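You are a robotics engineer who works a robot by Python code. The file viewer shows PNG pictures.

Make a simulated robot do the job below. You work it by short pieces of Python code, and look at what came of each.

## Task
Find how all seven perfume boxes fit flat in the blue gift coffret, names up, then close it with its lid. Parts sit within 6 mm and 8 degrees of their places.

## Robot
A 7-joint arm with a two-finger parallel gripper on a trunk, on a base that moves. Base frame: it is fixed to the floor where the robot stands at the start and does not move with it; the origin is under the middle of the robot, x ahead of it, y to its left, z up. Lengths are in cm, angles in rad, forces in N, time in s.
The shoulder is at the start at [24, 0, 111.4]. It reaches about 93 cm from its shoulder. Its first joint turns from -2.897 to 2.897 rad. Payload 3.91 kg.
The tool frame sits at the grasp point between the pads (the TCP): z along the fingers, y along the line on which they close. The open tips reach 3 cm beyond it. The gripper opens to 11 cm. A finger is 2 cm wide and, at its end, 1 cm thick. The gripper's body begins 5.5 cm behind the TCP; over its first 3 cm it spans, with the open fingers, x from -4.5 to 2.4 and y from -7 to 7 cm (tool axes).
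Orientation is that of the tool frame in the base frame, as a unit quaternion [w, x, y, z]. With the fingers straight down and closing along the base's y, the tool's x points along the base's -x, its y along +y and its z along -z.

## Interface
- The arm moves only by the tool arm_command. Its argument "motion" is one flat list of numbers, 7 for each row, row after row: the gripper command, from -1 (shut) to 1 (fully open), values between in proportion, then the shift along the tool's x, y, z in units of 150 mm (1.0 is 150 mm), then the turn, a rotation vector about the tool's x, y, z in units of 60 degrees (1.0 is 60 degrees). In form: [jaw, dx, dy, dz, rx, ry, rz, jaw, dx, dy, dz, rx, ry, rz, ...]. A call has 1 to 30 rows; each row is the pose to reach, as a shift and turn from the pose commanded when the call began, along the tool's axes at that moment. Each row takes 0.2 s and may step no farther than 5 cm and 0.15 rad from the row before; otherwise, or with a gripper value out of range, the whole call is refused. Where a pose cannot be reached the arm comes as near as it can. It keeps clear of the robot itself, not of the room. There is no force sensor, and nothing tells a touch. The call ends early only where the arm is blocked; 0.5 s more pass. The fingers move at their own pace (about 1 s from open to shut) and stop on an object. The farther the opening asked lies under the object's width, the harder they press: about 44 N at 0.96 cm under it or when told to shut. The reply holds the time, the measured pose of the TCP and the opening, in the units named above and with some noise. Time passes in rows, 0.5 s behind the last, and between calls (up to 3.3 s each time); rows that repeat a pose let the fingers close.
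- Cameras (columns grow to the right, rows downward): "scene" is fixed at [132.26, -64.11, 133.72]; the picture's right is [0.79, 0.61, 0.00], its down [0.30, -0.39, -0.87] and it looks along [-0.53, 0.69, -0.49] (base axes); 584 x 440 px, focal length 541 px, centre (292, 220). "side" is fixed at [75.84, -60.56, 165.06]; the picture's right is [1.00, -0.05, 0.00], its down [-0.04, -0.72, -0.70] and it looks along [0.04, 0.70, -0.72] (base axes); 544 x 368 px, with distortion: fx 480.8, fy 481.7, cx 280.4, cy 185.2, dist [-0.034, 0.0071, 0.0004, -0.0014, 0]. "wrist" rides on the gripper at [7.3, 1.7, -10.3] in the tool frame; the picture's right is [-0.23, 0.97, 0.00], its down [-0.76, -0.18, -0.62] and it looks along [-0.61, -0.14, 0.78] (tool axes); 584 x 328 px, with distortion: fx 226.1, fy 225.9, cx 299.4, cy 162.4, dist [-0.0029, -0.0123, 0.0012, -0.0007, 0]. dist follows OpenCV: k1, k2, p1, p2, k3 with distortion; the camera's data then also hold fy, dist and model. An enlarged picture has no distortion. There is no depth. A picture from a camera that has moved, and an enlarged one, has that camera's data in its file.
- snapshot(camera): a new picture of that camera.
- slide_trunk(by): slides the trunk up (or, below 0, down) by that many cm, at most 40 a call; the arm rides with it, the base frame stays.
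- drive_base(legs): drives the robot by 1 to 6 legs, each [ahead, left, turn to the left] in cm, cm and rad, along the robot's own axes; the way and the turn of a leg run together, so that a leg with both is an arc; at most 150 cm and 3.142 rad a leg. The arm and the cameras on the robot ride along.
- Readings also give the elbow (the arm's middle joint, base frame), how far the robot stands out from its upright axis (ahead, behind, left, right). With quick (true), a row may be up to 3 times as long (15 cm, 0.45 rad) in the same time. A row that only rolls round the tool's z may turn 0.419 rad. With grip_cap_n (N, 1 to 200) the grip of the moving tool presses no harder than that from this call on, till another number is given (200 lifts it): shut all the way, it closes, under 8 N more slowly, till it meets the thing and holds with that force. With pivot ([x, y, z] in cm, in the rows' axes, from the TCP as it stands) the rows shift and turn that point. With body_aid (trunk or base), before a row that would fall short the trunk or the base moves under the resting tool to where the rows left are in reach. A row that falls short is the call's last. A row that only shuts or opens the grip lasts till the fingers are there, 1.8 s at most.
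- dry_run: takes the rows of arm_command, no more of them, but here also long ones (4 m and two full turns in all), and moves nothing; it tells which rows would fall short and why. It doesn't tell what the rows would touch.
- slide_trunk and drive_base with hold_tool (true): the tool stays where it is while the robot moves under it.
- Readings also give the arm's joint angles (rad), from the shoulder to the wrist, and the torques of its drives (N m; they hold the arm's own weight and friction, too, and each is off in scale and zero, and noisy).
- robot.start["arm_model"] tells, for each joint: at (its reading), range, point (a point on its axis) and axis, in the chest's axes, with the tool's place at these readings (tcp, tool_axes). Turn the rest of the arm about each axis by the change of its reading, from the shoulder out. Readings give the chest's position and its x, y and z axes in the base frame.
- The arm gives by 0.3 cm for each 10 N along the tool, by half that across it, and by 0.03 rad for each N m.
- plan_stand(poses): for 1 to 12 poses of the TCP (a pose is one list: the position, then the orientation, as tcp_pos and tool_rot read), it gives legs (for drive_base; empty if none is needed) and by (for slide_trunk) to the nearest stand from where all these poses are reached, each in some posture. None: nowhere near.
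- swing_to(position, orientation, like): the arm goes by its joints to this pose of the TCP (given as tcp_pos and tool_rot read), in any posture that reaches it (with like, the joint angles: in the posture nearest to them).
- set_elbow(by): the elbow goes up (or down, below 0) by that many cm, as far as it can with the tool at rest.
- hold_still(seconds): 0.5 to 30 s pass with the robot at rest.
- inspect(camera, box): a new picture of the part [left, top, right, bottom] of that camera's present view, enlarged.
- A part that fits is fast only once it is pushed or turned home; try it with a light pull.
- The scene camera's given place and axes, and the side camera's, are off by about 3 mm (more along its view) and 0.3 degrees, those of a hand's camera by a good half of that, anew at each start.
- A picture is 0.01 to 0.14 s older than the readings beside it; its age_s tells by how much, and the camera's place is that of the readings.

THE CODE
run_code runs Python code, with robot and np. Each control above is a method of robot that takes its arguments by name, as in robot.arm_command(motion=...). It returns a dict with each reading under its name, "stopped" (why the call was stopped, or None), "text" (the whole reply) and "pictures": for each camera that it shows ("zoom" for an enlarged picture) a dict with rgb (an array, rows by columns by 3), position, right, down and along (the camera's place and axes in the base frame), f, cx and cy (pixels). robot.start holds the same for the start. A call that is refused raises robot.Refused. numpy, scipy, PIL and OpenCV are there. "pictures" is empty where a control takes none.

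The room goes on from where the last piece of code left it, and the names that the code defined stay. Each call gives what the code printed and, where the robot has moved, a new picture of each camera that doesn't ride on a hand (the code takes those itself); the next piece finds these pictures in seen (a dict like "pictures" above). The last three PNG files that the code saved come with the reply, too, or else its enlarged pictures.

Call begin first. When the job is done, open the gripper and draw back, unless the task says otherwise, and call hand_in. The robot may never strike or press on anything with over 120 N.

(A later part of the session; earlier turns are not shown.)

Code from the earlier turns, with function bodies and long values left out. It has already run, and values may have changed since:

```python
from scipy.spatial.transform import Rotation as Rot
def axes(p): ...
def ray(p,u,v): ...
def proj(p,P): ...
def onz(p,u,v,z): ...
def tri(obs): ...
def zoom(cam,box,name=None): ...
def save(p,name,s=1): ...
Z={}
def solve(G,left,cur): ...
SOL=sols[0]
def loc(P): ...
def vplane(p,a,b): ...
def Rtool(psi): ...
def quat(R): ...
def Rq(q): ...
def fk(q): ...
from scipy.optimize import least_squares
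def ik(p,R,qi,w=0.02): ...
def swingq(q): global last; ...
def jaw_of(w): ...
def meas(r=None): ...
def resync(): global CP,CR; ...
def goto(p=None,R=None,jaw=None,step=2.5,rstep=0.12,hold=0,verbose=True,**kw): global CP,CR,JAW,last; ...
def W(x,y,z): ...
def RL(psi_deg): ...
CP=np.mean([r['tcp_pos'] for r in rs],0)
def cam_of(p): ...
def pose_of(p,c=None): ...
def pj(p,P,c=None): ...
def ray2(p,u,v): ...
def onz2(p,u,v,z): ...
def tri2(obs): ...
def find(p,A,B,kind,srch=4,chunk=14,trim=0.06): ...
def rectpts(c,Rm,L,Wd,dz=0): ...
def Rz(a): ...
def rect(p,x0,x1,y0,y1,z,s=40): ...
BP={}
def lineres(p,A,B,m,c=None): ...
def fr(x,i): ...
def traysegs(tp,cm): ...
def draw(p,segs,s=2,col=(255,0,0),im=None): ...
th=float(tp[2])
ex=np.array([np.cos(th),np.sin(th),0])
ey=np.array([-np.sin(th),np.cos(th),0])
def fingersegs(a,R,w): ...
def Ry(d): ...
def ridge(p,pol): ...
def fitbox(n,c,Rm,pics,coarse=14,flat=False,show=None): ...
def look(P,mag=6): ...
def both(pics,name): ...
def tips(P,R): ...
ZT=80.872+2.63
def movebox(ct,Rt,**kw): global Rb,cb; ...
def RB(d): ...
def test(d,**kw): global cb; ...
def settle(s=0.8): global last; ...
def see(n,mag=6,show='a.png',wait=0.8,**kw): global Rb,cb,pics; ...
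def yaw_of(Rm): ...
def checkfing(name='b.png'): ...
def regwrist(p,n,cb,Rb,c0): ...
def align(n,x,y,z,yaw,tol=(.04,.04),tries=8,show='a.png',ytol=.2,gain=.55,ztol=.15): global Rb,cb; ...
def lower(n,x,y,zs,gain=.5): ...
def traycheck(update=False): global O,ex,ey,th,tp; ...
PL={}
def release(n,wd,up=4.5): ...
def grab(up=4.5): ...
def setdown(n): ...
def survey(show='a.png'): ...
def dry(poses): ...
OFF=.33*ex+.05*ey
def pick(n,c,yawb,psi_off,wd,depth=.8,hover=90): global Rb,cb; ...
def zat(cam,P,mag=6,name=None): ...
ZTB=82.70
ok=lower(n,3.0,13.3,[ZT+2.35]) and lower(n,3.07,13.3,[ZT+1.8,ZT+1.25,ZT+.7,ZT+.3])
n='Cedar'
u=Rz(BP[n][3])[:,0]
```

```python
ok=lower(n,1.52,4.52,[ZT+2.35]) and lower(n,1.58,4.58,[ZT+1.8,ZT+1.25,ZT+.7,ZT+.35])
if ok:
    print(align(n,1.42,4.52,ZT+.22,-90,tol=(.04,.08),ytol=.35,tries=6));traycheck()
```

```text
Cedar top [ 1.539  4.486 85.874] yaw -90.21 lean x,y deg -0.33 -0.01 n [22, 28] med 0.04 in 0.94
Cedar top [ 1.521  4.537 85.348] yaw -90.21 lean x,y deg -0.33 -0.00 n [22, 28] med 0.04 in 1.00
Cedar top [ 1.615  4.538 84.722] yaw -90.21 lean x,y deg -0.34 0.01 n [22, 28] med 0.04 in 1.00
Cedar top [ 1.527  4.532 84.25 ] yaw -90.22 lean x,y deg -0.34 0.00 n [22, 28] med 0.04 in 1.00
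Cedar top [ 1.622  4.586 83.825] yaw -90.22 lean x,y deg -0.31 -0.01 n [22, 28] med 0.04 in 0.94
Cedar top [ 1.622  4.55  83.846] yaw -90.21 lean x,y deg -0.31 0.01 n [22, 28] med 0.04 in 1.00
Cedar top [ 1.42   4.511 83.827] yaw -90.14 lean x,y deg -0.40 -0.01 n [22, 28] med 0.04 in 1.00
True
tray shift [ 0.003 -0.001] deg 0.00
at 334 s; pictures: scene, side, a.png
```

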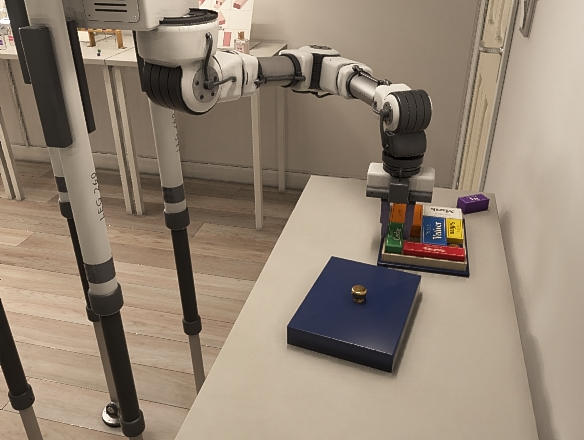

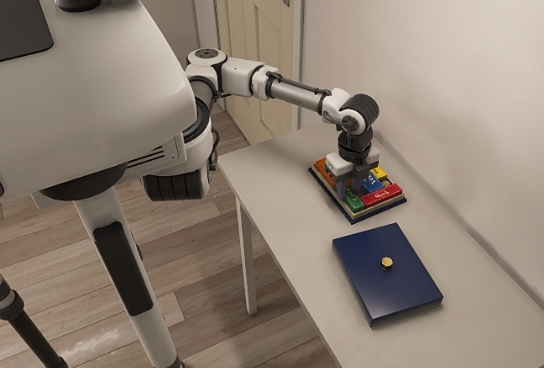

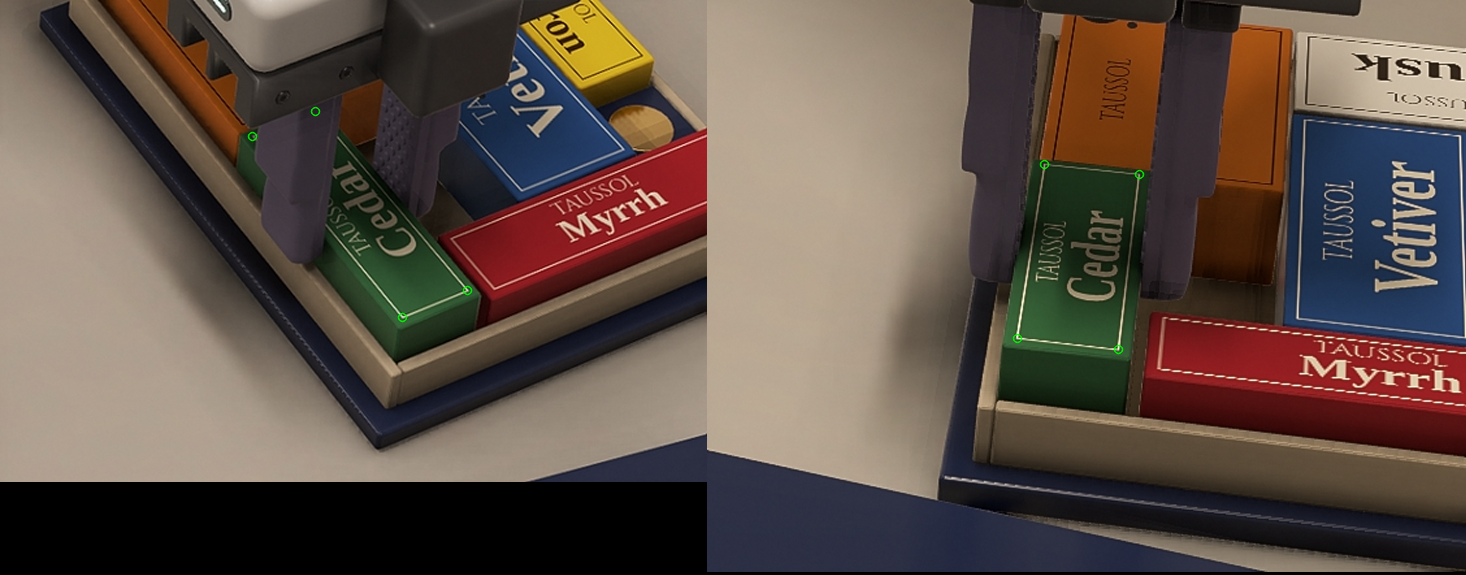

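```python
setdown(n);release(n,3.9)
n='Fig';c=BP[n][:3];Rg=Rtool(BP[n][3])@Ry(-22);tip=c+OFF;tip[2]=81.3
goto(np.r_[CP[:2],92],verbose=False)
goto(W(9,21,92),Rg,jaw=jaw_of(4.8))
goto(tips(tip+[0,0,3],Rg),Rg,step=1.2);settle()
both(look(tip+[0,0,6],3),'a.png');checkfing()
```

```text
Cedar top [ 1.423  4.581 83.508] yaw -90.15 lean x,y deg -0.34 0.04 n [22, 28] med 0.03 in 1.00
tray shift [ 0.003 -0.001] deg -0.01
Cedar top [ 1.431  4.578 83.5  ] yaw -90.07 lean x,y deg -0.03 0.04 n [29, 28] med 0.02 in 1.00
at [ 8.951 21.011 91.92 ] err [-0.049 -0.01  -0.08 ] rot err [ 0.383 -0.13   0.422] w 4.81 q [-1.382, 1.412, 1.44, 2.133, -1.127, -1.655, -1.257] t 344.7
at [15.602 24.374 87.12 ] err [-0.189 -0.086  0.038] rot err [ 0.07  -0.122 -0.029] w 4.81 q [-1.288, 1.36, 1.506, 1.866, -1.038, -1.524, -1.119] t 346.8
at 348 s; pictures: scene, side, a.png, b.png
```

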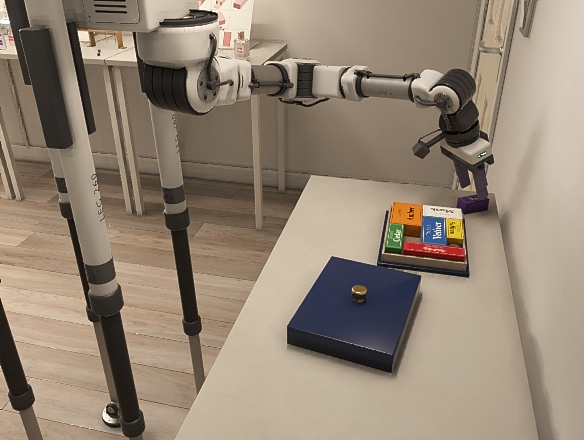

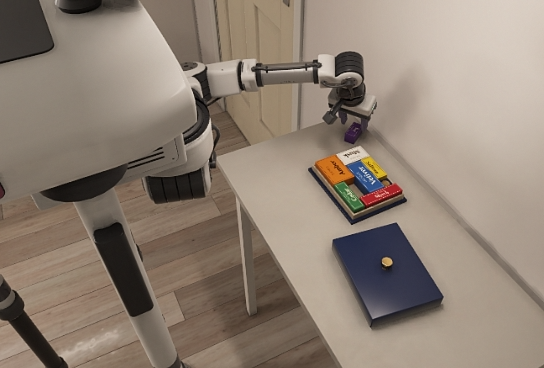

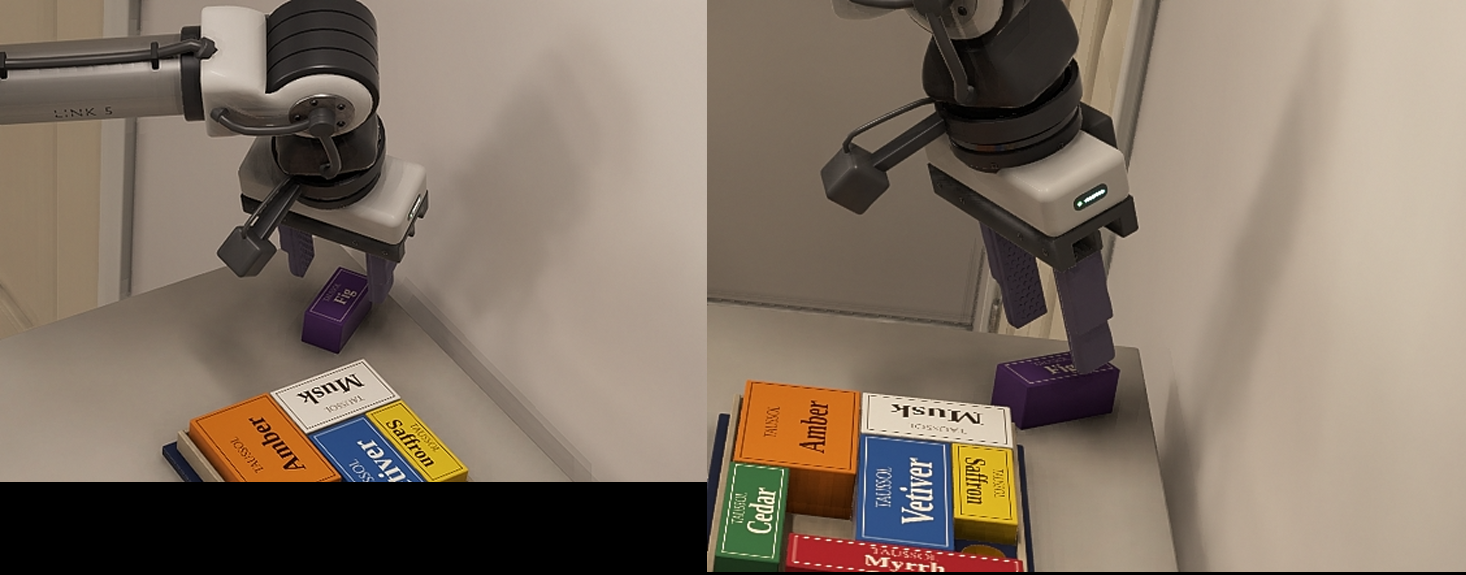

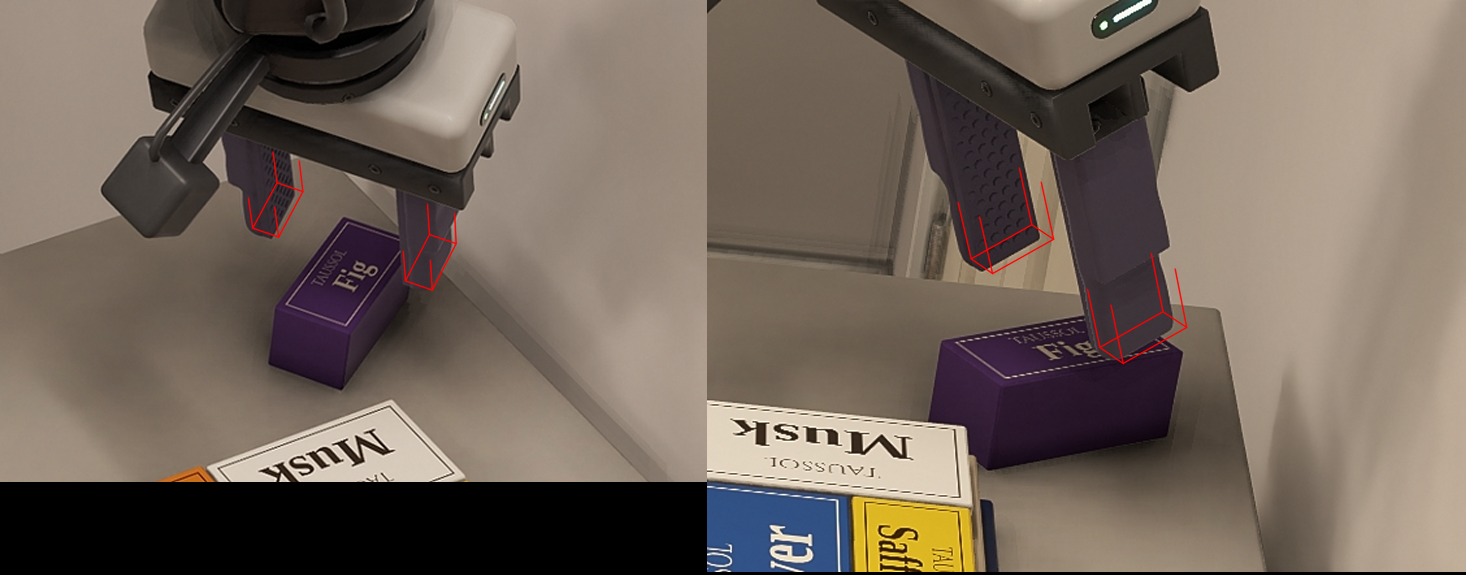

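```python
goto(tips(tip,Rg),Rg,step=.7);settle(.5)
cb,Rb=c.copy(),Rz(BP[n][3])
grab(2.5)
movebox(W(6,27.5,84.2),RB(0),step=2)
see(n,coarse=22)
movebox(np.r_[cb[:2],ZTB+.3],RB(0),step=.4,verbose=False);see(n)
movebox(np.r_[cb[:2],ZTB],Rb,step=.15,verbose=False);see(n)
goto(jaw=jaw_of(4.6),hold=3,verbose=False);goto(CP+[0,0,3],step=1,verbose=False);see(n)
pick(n,cb,yaw_of(Rb),0,4.6,depth=.6,hover=87.5)
```

```text
at [15.698 24.44  84.19 ] err [-0.129  0.014  0.108] rot err [ 0.07  -0.122 -0.029] w 4.81 q [-1.292, 1.328, 1.559, 1.854, -0.993, -1.48, -1.126] t 349.0
width 2.84
at [ 5.07  27.194 85.54 ] err [-0.031 -0.201 -0.038] rot err [ 0.255 -0.243  0.108] w 2.84 q [-1.686, 1.34, 1.587, 2.117, -1.201, -1.323, -0.435] t 355.0
Fig top [ 6.035 27.124 84.145] yaw 0.17 lean x,y deg -0.11 -0.17 n [10, 13] med 0.03 in 1.00
Fig top [ 6.05  27.234 83.113] yaw -0.24 lean x,y deg 0.40 -0.09 n [11, 12] med 0.04 in 1.00
Fig top [ 6.071 27.259 82.702] yaw -0.36 lean x,y deg 0.16 -0.06 n [11, 12] med 0.04 in 1.00
Fig top [ 6.06  27.258 82.697] yaw -0.39 lean x,y deg -0.05 0.04 n [12, 17] med 0.02 in 1.00
at [ 6.249 27.353 85.19 ] err [-0.147 -0.016  0.093] rot err [ 0.136 -0.088  0.234] w 4.6 q [-1.442, 1.461, 1.581, 1.854, -1.459, -1.588, -0.408] t 366.6
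at 367 s; pictures: scene, side, a.png, b.png
```

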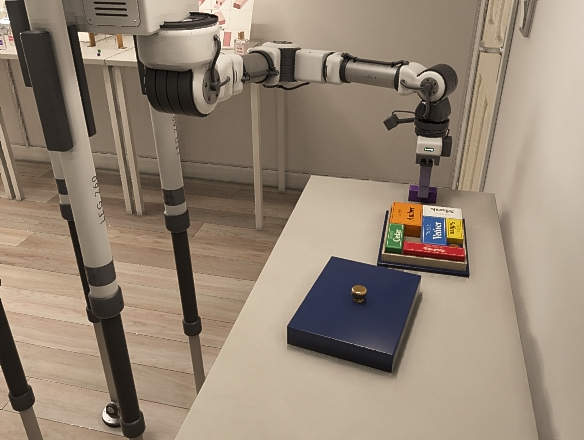

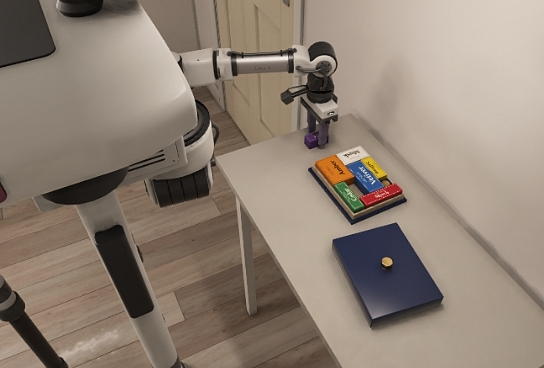

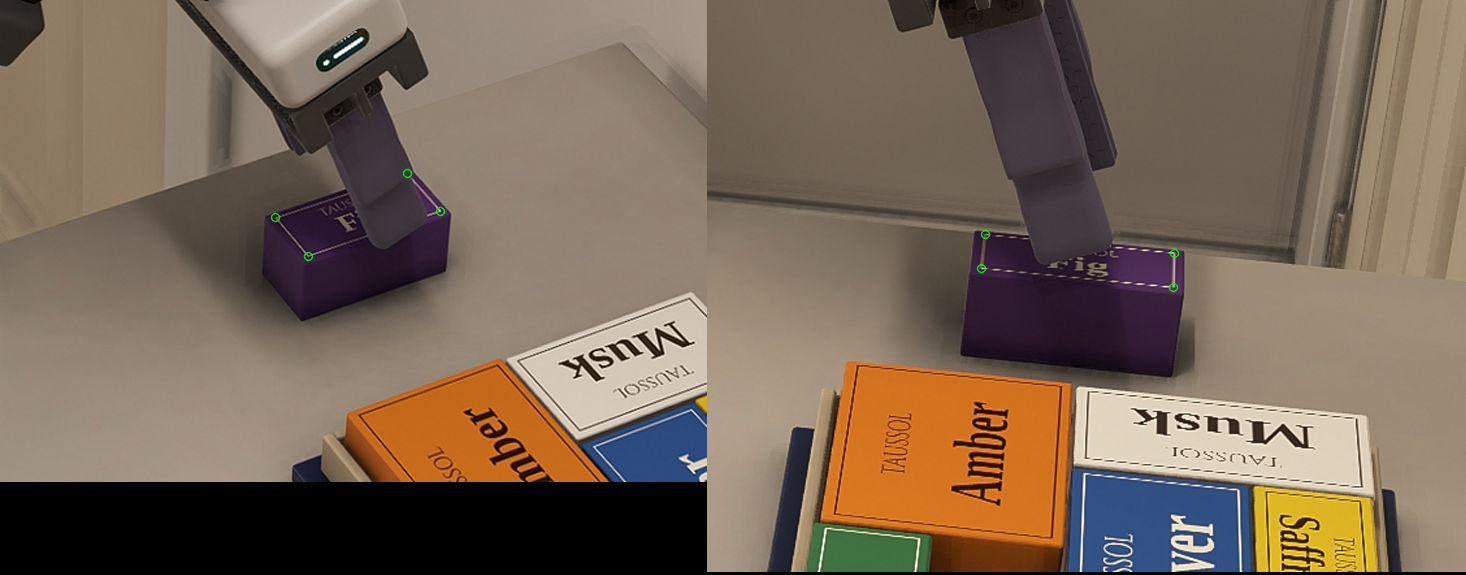

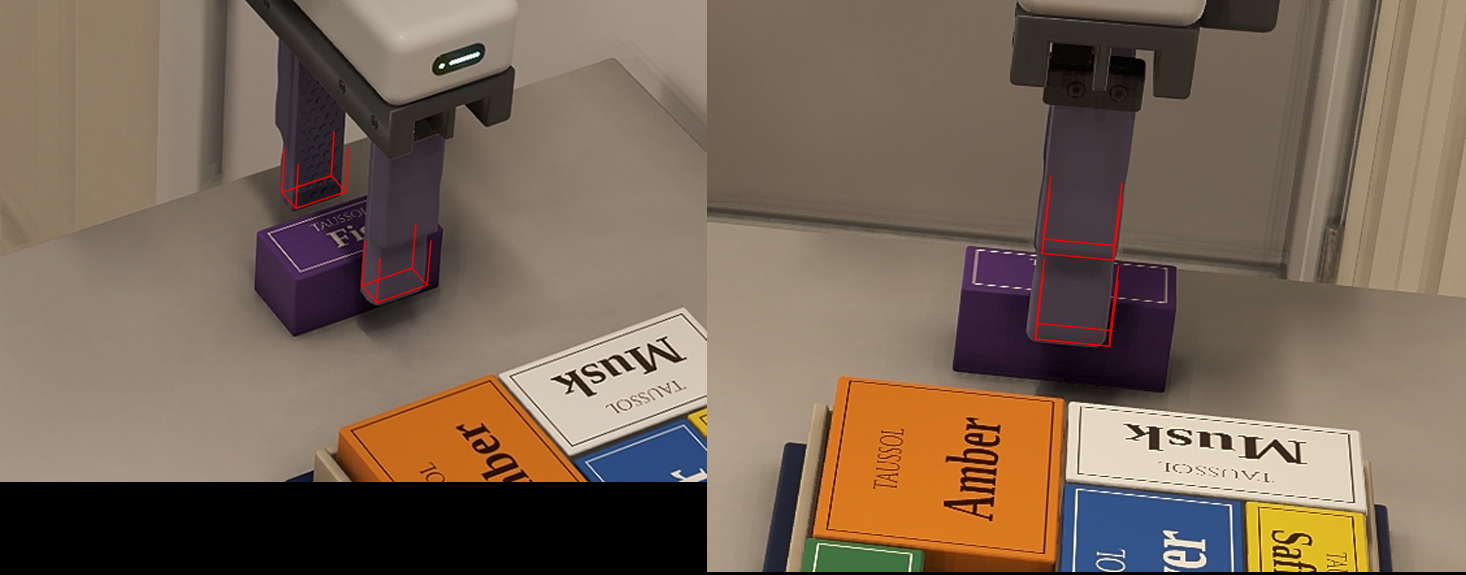

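```python
goto(CP-[0,0,.08],verbose=False)
survey('b.png')
grab(5.3)
movebox(W(4.51,6.01,87.4),RB(-90),step=1.5)
see(n,coarse=18)
print(align(n,4.51,6.01,ZT+2.8,-90,tol=(.05,.05),ztol=.12,ytol=.4))
```

```text
tray shift [-0.005  0.001] deg 0.00
Myrrh top [ 8.362  1.418 83.512] yaw -0.02 lean x,y deg 0.01 -0.02 n [37, 54] med 0.04 in 1.00
Vetiver top [ 8.338  8.1   83.515] yaw -89.82 lean x,y deg -0.02 0.05 n [39, 39] med 0.03 in 1.00
Saffron top [12.016  9.677 83.513] yaw 90.06 lean x,y deg -0.09 0.05 n [26, 24] med 0.03 in 1.00
Musk top [ 9.833 15.733 83.494] yaw 0.13 lean x,y deg 0.05 0.02 n [30, 36] med 0.05 in 1.00
Amber top [ 3.105 13.604 83.494] yaw -90.13 lean x,y deg 0.04 0.04 n [38, 39] med 0.03 in 1.00
Cedar top [ 1.435  4.573 83.501] yaw -90.08 lean x,y deg -0.03 0.05 n [32, 28] med 0.03 in 1.00
width 2.82
at [ 4.571  5.721 89.74 ] err [-0.008  0.041  0.02 ] rot err [ 0.317  0.068 -0.041] w 2.82 q [-1.121, 1.494, 1.538, 2.136, -1.52, -1.642, 0.557] t 376.0
Fig top [ 4.293  5.677 87.41 ] yaw -89.77 lean x,y deg -0.30 -0.37 n [14, 21] med 0.02 in 1.00
Fig top [ 4.294  5.676 87.409] yaw -89.77 lean x,y deg -0.34 -0.37 n [14, 22] med 0.02 in 1.00
Fig top [ 4.493  5.868 86.394] yaw -89.81 lean x,y deg 0.11 0.23 n [14, 21] med 0.05 in 1.00
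Fig top [ 4.471  5.961 86.383] yaw -89.80 lean x,y deg 0.09 0.23 n [14, 21] med 0.05 in 1.00
True
at 381 s; pictures: scene, side, b.png, a.png
```

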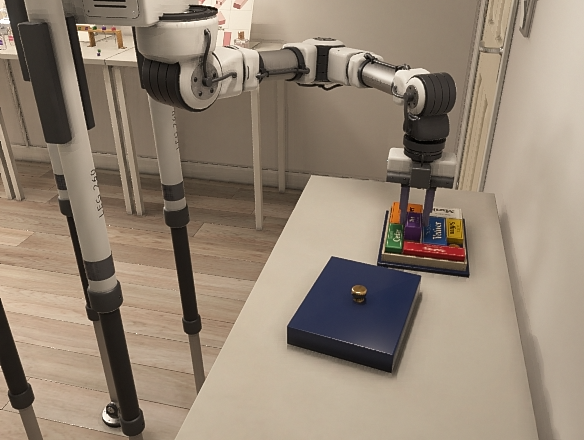

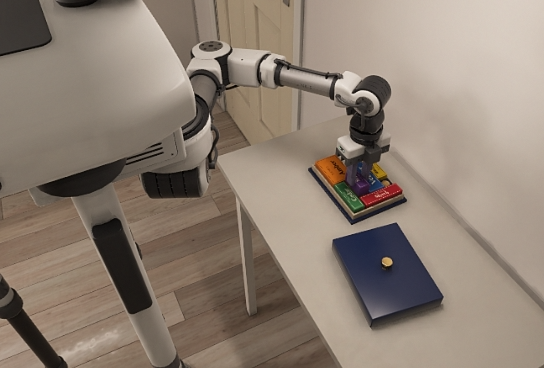

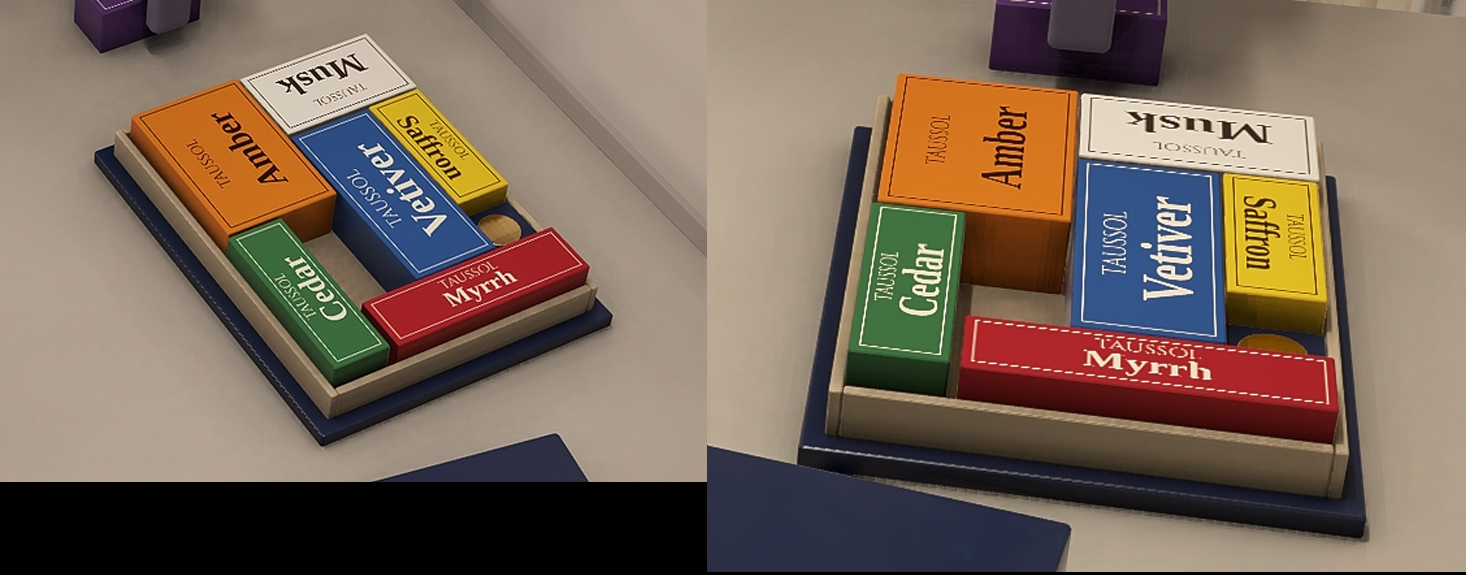

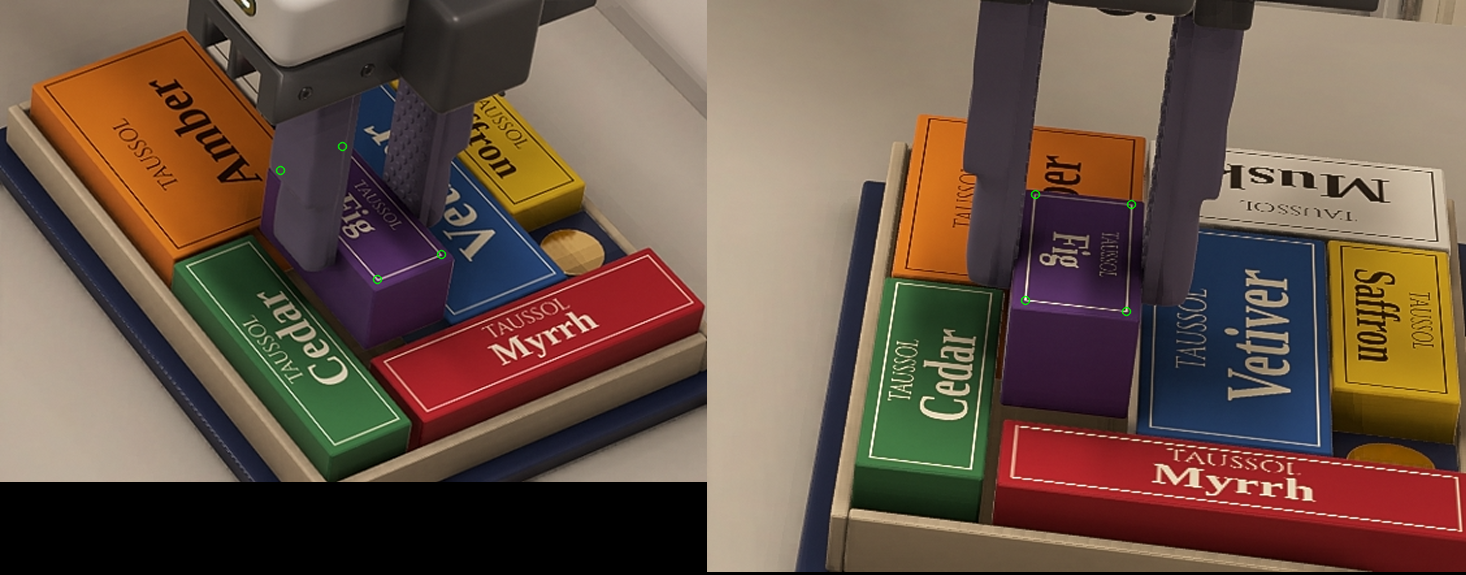

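```python
ok=lower(n,4.51,6.01,[ZT+2.35,ZT+1.7,ZT+1.15,ZT+.8]);print(ok,meas()[0][2]-3)
```

```text
Fig top [ 4.455  6.099 85.774] yaw -89.81 lean x,y deg 0.08 0.21 n [14, 22] med 0.03 in 0.92
Fig top [ 4.562  6.049 85.296] yaw -89.81 lean x,y deg 0.09 0.23 n [14, 22] med 0.05 in 1.00
Fig top [ 4.461  5.923 84.585] yaw -89.81 lean x,y deg 0.12 0.23 n [14, 22] med 0.04 in 1.00
Fig top [ 4.534  6.037 84.362] yaw -89.81 lean x,y deg 0.09 0.24 n [14, 22] med 0.02 in 1.00
True 83.64
at 388 s; pictures: scene, side, a.png
```

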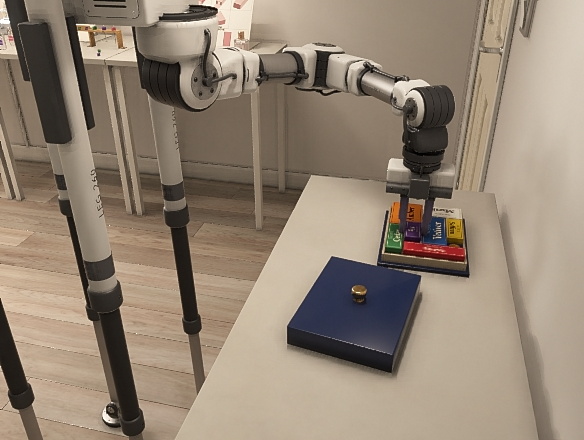

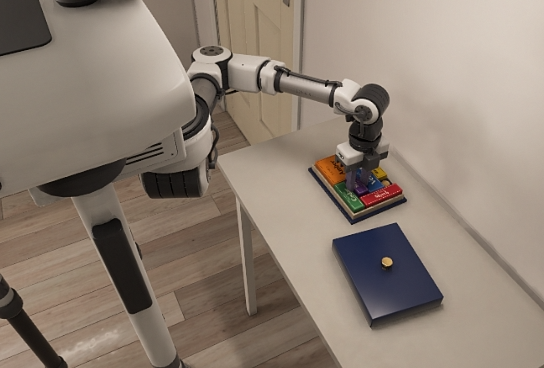

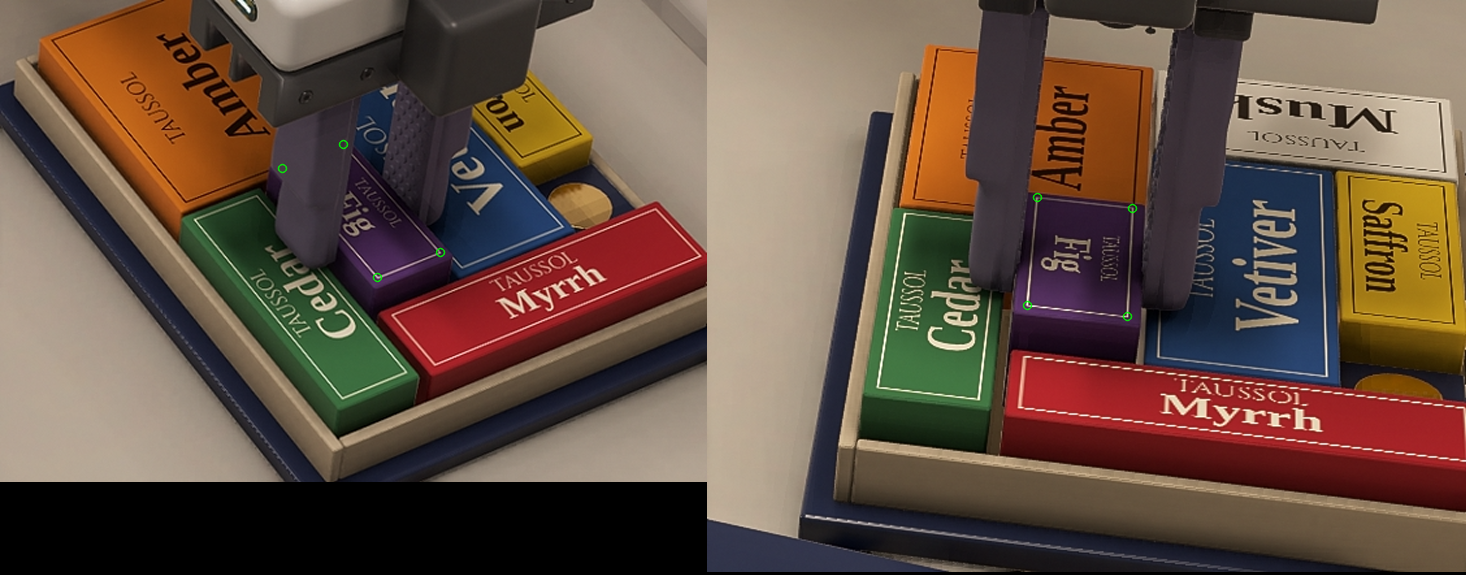

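```python
goto(jaw=jaw_of(3.7),hold=4,verbose=False)
goto(CP+[0,0,4],step=.8,verbose=False)
goto(W(6,9,99),RL(0),verbose=False)
PL['Fig']=(W(4.52,6.02,ZT),RB(-90));survey('a.png')
for k,(x,y,w,h) in SOL.items(): print(k,'off by',loc(PL[k][0])-[1.5*(x+w/2),1.5*(y+h/2),ZT])
goto(jaw=1,hold=4,verbose=False)
save(zoom('wrist',[200,0,420,150]),'b.png',2)
```

```text
tray shift [-0.001 -0.   ] deg -0.01
Myrrh top [ 8.363  1.418 83.511] yaw -0.02 lean x,y deg 0.01 -0.02 n [37, 54] med 0.03 in 1.00
Vetiver top [ 8.339  8.101 83.515] yaw -89.81 lean x,y deg -0.02 0.05 n [39, 39] med 0.04 in 1.00
Saffron top [12.016  9.678 83.513] yaw 90.07 lean x,y deg -0.08 0.05 n [26, 24] med 0.02 in 1.00
Musk top [ 9.833 15.734 83.494] yaw 0.13 lean x,y deg 0.05 0.02 n [30, 36] med 0.05 in 1.00
Amber top [ 3.105 13.604 83.494] yaw -90.12 lean x,y deg 0.04 0.04 n [38, 39] med 0.03 in 1.00
Cedar top [ 1.436  4.573 83.501] yaw -90.07 lean x,y deg -0.03 0.05 n [32, 28] med 0.03 in 1.00
Fig top [ 4.532  6.027 83.511] yaw -89.80 lean x,y deg -0.06 0.04 n [22, 22] med 0.03 in 1.00
Cedar off by [-0.064  0.073 -0.001]
Myrrh off by [ 0.113 -0.082  0.009]
Fig off by [0.032 0.027 0.009]
Vetiver off by [ 0.089 -0.149  0.013]
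Saffron off by [ 0.016 -0.072  0.011]
Amber off by [ 0.105  0.104 -0.008]
Musk off by [ 0.083 -0.016 -0.008]
at 398 s; pictures: scene, side, a.png, b.png
```

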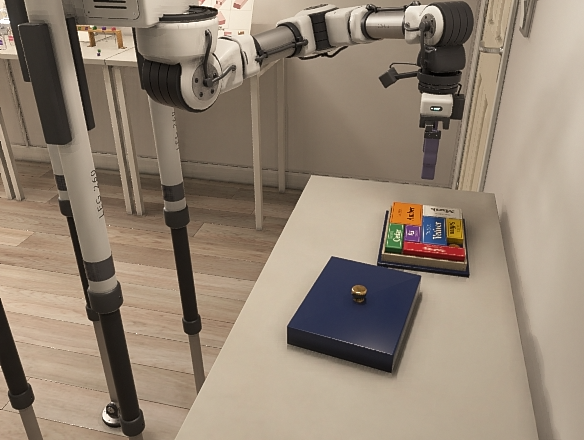

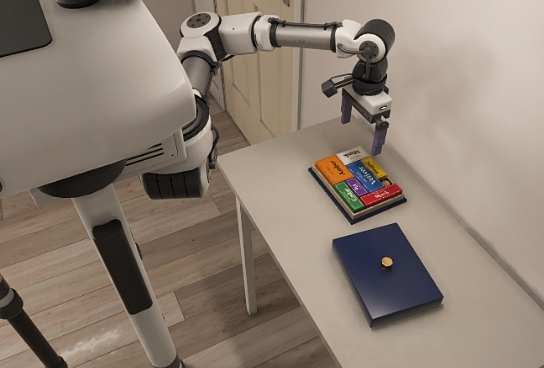

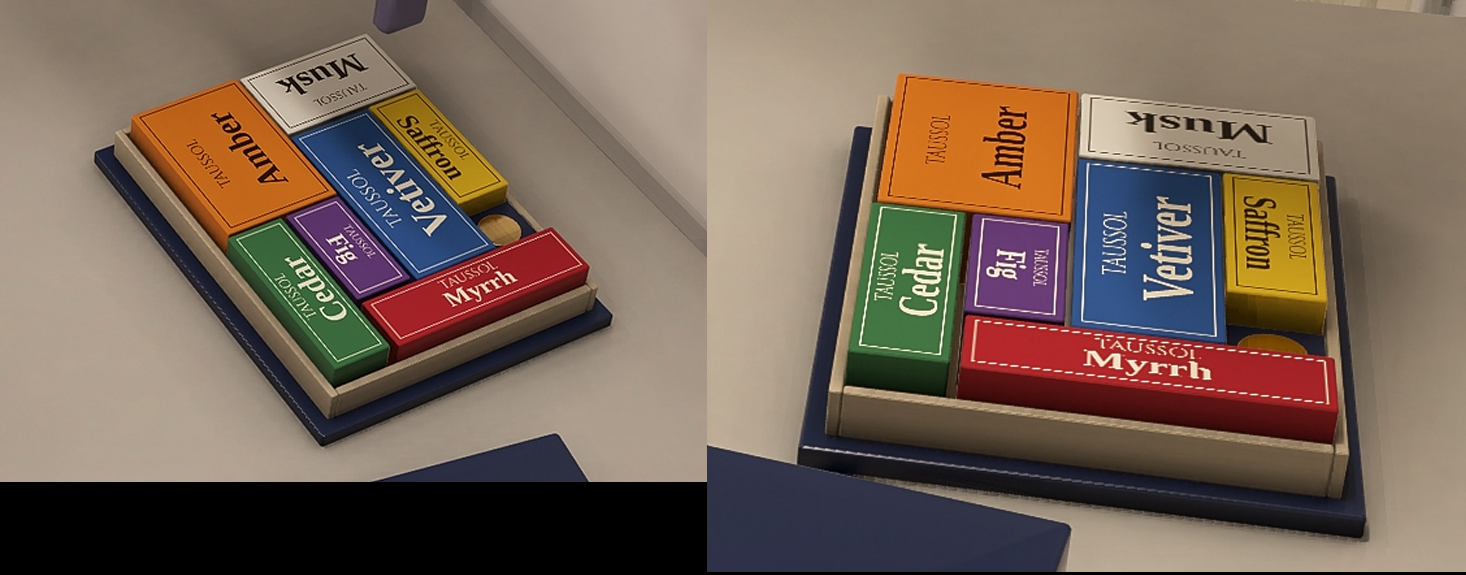

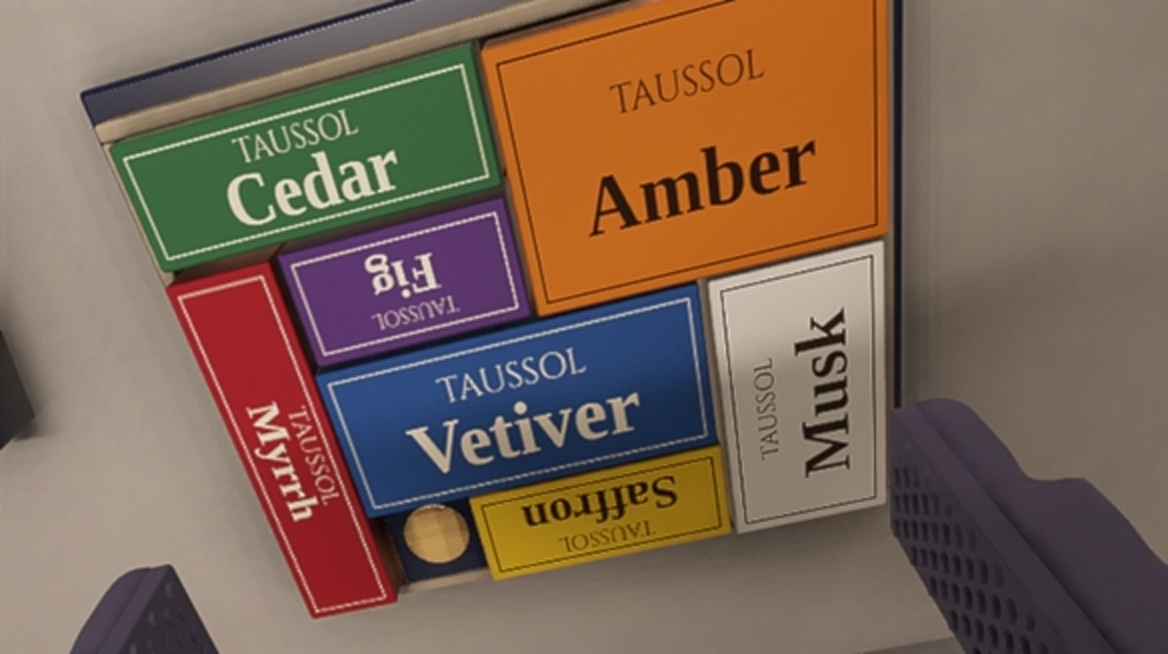

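```python
s,c=Z['side_L'],Z['scene_L']
LP={}
for k,(a,b) in {'FL':((156,150),(432,71)),'FR':((550,45),(1018,199)),'NR':((842,503),(834,717)),'NL':((403,640),(141,528)),'NLb':((391,692),(141,644)),'NRb':((822,556),(821,833)),'knob':((490,284),(611,286))}.items():
    LP[k],e=tri2([(s,a[0]/2,a[1]/2),(c,b[0]/2,b[1]/2)]);print(k,loc(LP[k]),e)
lc=np.mean([LP[k] for k in ['FL','FR','NL','NR']],0);lyaw=np.radians(15.2)
def lidsegs(p,c,Rm,dm):
    """silhouette edges of a box with rounded edges; c is the centre of its top"""
    A,B,H,r=dm;h=np.array([A/2,B/2,H/2]);m=c-Rm[:,2]*H/2;o=Rm.T@(pose_of(p)[0]-m);S=[]
    for ax in range(3):
        i,j=[k for k in range(3) if k!=ax]
        for si in(-1,1):
            for sj in(-1,1):
                if (si*o[i]>h[i])==(sj*o[j]>h[j]): continue
                q=np.zeros(3);q[i]=si*(h[i]-r);q[j]=sj*(h[j]-r);d=q-o;nn=np.zeros(3);nn[i],nn[j]=-d[j],d[i];nn/=np.linalg.norm(nn)
                if nn[i]*si+nn[j]*sj<0: nn=-nn
                q=q+r*nn;e=np.zeros(3);e[ax]=h[ax]-.3
                S.append((m+Rm@(q-e),m+Rm@(q+e),(ax,si,sj)))
    return S
def fitlid(c,Rm,dm,pics,free=False,skipbottom=False,srs=(7,3,1.5),show='a.png'):
    x=np.zeros(10);sig=np.r_[1,1,1,.03,.03,.1,([.5,.5,.3,.05] if free else [1e-4]*4)]
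    if free: sig[3:5]=1e-4
    def mod(x): return c+x[:3],Rot.from_rotvec(x[3:6]).as_matrix()@Rm,dm+x[6:]
    for sr in srs:
        M=[]
        for k,p in enumerate(pics):
            for A,B,key in lidsegs(p,*mod(x)):
                if skipbottom and key[0]!=2 and key[2]==-1: continue
                m=find(p,A,B,'edge',srch=sr,chunk=12,trim=.02)
                if m: M.append((k,key,np.array(m)))
        def f(x):
            S=[{key:(A,B) for A,B,key in lidsegs(p,*mod(x))} for p in pics]
            return np.r_[np.concatenate([lineres(pics[k],*S[k][key],m)/.25 if key in S[k] else np.zeros(len(m)) for k,key,m in M]),x/sig]
        res=least_squares(f,x,loss='soft_l1' if sr>5 else 'cauchy',x_scale=np.minimum(sig,.1));x=res.x
    c2,R2,d2=mod(x);r=abs(res.fun[:-10])*.25
    print('lid top',loc(c2),'yaw %.2f'%np.degrees(yaw_of(R2)-th),'lean %.2f %.2f'%(np.degrees(R2[:,2]@ex),np.degrees(R2[:,2]@ey)),d2 if free else '','n',len(r),'med %.2f in %.2f'%(np.median(r),np.mean(r<.5)))
    if show: save(np.hstack([np.pad(draw(p,lidsegs(p,c2,R2,d2),1.3,(0,255,0)),((0,575-int(round(p['rgb'].shape[0]*1.3))),(0,0),(0,0))) for p in pics]),show)
    return c2,R2,d2
lp=look(lc-[0,0,1.5],3.1)
lc,lR,LD=fitlid(lc,Rz(lyaw),np.array([15.4,19.8,3.2,.1]),lp,free=True)
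kp=look(LP['knob']-[0,0,1],6);both(kp,'b.png')
```

```text
FL [-8.659 -4.704 83.392] [0.001, 0.001]
FR [ 6.451 -7.114 83.358] [0.0, 0.0]
NR [  3.282 -26.522  83.315] [0.003, 0.003]
NL [-11.786 -24.12   83.363] [0.006, 0.006]
NLb [-11.766 -24.2    80.156] [0.02, 0.02]
NRb [  3.301 -26.655  80.256] [0.009, 0.009]
knob [ -2.715 -15.582  85.246] [0.007, 0.007]
lid top [ -2.741 -15.926  83.317] yaw -9.18 lean 0.00 0.00 [15.232 20.315  2.587 -0.108] n 147 med 0.04 in 0.90
at 398 s; pictures: a.png, b.png
```

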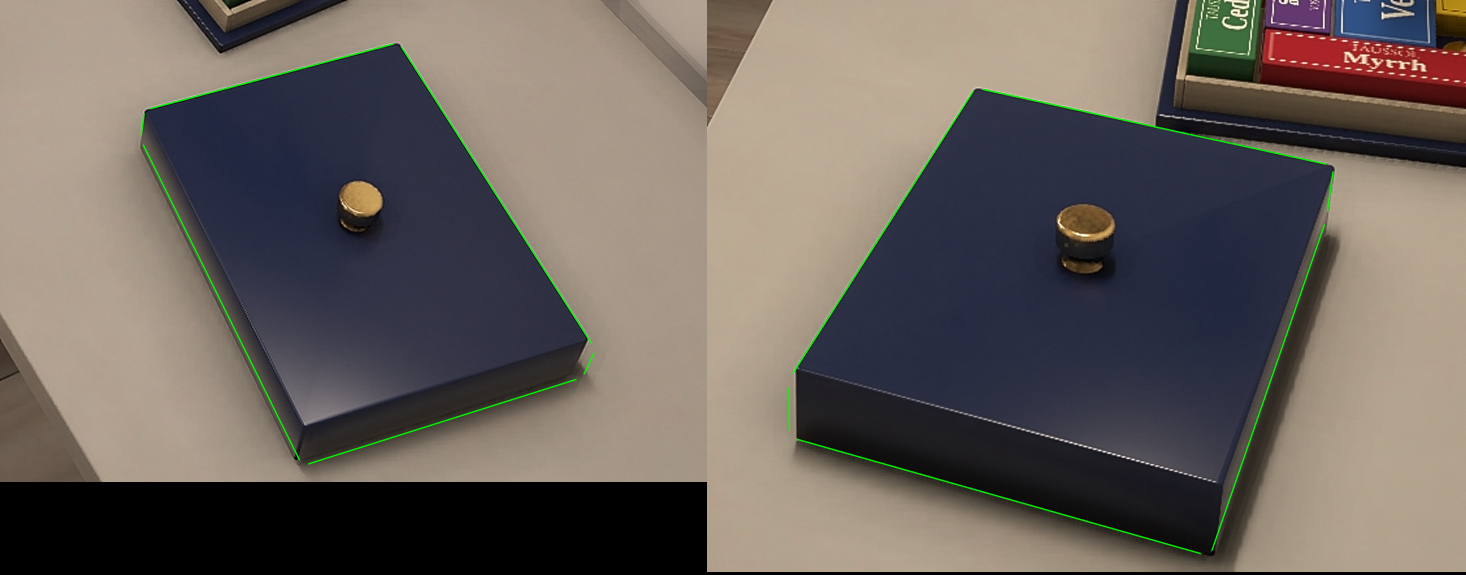

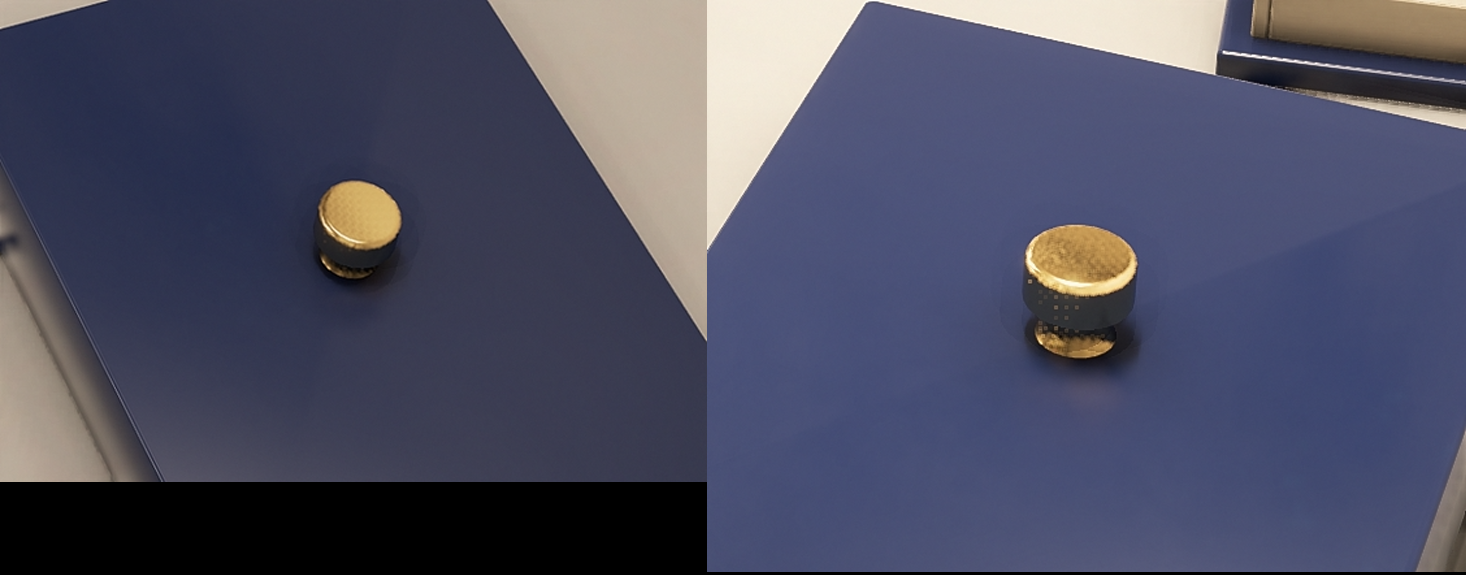

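```python
def fitlid(c,Rm,dm,pics,free=False,srs=(6,3,1.5),show='a.png',bottom=True):
    x=np.zeros(10);sig=np.r_[1,1,1,.03,.03,.1,([.5,.5,.3,1e-4] if free else [1e-4]*4)]
    if free: sig[3:5]=1e-4
    def mod(x): return c+x[:3],Rot.from_rotvec(x[3:6]).as_matrix()@Rm,dm+x[6:]
    for sr in srs:
        M=[]
        for k,p in enumerate(pics):
            for A,B,key in lidsegs(p,*mod(x)):
                if key[0]!=2 and key[2]==-1 and not(bottom and cam_of(p)=='scene' and key[0]==0): continue
                m=find(p,A,B,'edge',srch=sr,chunk=12 if key[0]!=2 else 6,trim=.02)
                if m: M.append((k,key,np.array(m)))
        def f(x):
            S=[{key:(A,B) for A,B,key in lidsegs(p,*mod(x))} for p in pics]
            return np.r_[np.concatenate([lineres(pics[k],*S[k][key],m)/.25 if key in S[k] else np.zeros(len(m)) for k,key,m in M]),x/sig]
        res=least_squares(f,x,loss='soft_l1' if sr>5 else 'cauchy',x_scale=np.minimum(sig,.1));x=res.x
    c2,R2,d2=mod(x);r=abs(res.fun[:-10])*.25
    print('lid top',loc(c2),'yaw %.2f'%np.degrees(yaw_of(R2)-th),'lean %.2f %.2f'%(np.degrees(R2[:,2]@ex),np.degrees(R2[:,2]@ey)),d2 if free else '','n',len(r),'med %.2f in %.2f'%(np.median(r),np.mean(r<.5)))
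    if free:
        S=[{key:(A,B) for A,B,key in lidsegs(p,*mod(x))} for p in pics]
        print([(k,key,len(m),round(float(np.median(lineres(pics[k],*S[k][key],m))),2)) for k,key,m in M])
    if show: save(np.hstack([np.pad(draw(p,lidsegs(p,c2,R2,d2),1.3,(0,255,0)),((0,575-int(round(p['rgb'].shape[0]*1.3))),(0,0),(0,0))) for p in pics]),show)
    return c2,R2,d2
lc0=np.mean([LP[k] for k in ['FL','FR','NL','NR']],0)
for r_ in (.05,.15,.1):
    lc,lR,LD=fitlid(lc0,Rz(lyaw),np.array([15.35,19.8,3.25,r_]),lp+[Z['side_L'],Z['scene_L']] if False else lp,free=True,srs=(3,2,1.5))
kn,e=tri2([(kp[0],360/1.3,214/1.3),(kp[1],(1081-707)/1.3,255/1.3)]);print(loc(kn),e)
print('knob dia',np.linalg.norm(onz2(kp[1],(1023-707)/1.3,272/1.3,85.)-onz2(kp[1],(1137-707)/1.3,277/1.3,85.)))
for v in (293,330,358):
    o,d=ray2(kp[1],(1078-707)/1.3,v/1.3);t=(np.linalg.norm(kn[:2]-o[:2])-(1.05 if v<340 else .75))/np.linalg.norm(d[:2]);print(v,(o+t*d)[2])
```

```text
lid top [ -2.683 -15.599  83.352] yaw -9.21 lean -0.00 -0.00 [15.321 19.757  3.313  0.05 ] n 118 med 0.03 in 0.98
[(0, (0, 1, 1), 15, 0.01), (0, (1, 1, 1), 20, -0.04), (0, (2, -1, 1), 3, 0.3), (0, (2, 1, -1), 3, -0.01), (1, (0, -1, -1), 25, -0.01), (1, (0, 1, 1), 20, -0.01), (1, (1, -1, 1), 19, -0.02), (1, (2, -1, -1), 7, 0.01), (1, (2, 1, 1), 6, 0.19)]
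lid top [ -2.684 -15.608  83.389] yaw -9.20 lean -0.00 0.00 [15.359 19.813  3.371  0.15 ] n 119 med 0.03 in 0.98
[(0, (0, 1, 1), 15, -0.03), (0, (1, 1, 1), 21, -0.0), (0, (2, -1, 1), 3, 0.19), (0, (2, 1, -1), 3, 0.0), (1, (0, -1, -1), 25, -0.01), (1, (0, 1, 1), 20, 0.02), (1, (1, -1, 1), 19, -0.01), (1, (2, -1, -1), 7, 0.01), (1, (2, 1, 1), 6, 0.04)]
lid top [ -2.683 -15.604  83.37 ] yaw -9.21 lean -0.00 0.00 [15.34  19.785  3.342  0.1  ] n 119 med 0.02 in 0.98
[(0, (0, 1, 1), 15, -0.01), (0, (1, 1, 1), 21, -0.02), (0, (2, -1, 1), 3, 0.25), (0, (2, 1, -1), 3, 0.0), (1, (0, -1, -1), 25, -0.01), (1, (0, 1, 1), 20, 0.01), (1, (1, -1, 1), 19, -0.01), (1, (2, -1, -1), 7, 0.01), (1, (2, 1, 1), 6, 0.12)]
[ -2.708 -15.62   85.231] [0.019, 0.019]
knob dia 2.195474080721005
293 85.11441076118666
330 84.2357973171882
358 83.33503453647727
at 398 s; pictures: a.png
```

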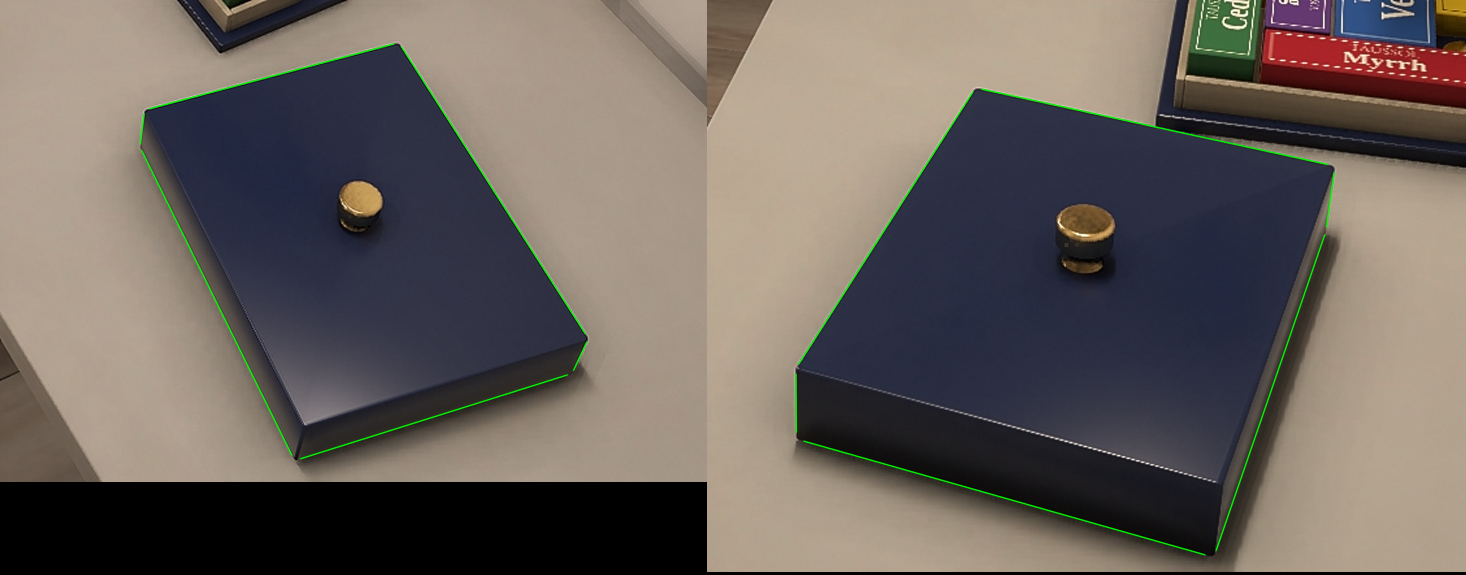

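```python
Rg=Rtool(yaw_of(lR));g=np.r_[(lc[:2]+kn[:2])/2,83.8]+OFF
goto(np.r_[g[:2],93],Rg,jaw=jaw_of(4.2),verbose=False)
goto(tips(g+[0,0,2],Rg),Rg,step=1.2,verbose=False);settle(.5)
goto(tips(g,Rg),Rg,step=.5);settle();checkfing()
save(zoom('wrist',[240,70,360,150]),'a.png',2)
```

```text
at [ -2.396 -15.567  86.81 ] err [-0.026 -0.017  0.01 ] rot err [ 0.242 -0.084  0.107] w 4.19 q [-0.585, 1.518, 1.67, 2.194, -1.466, -1.525, -1.454] t 403.5
at 404 s; pictures: scene, side, b.png, a.png
```

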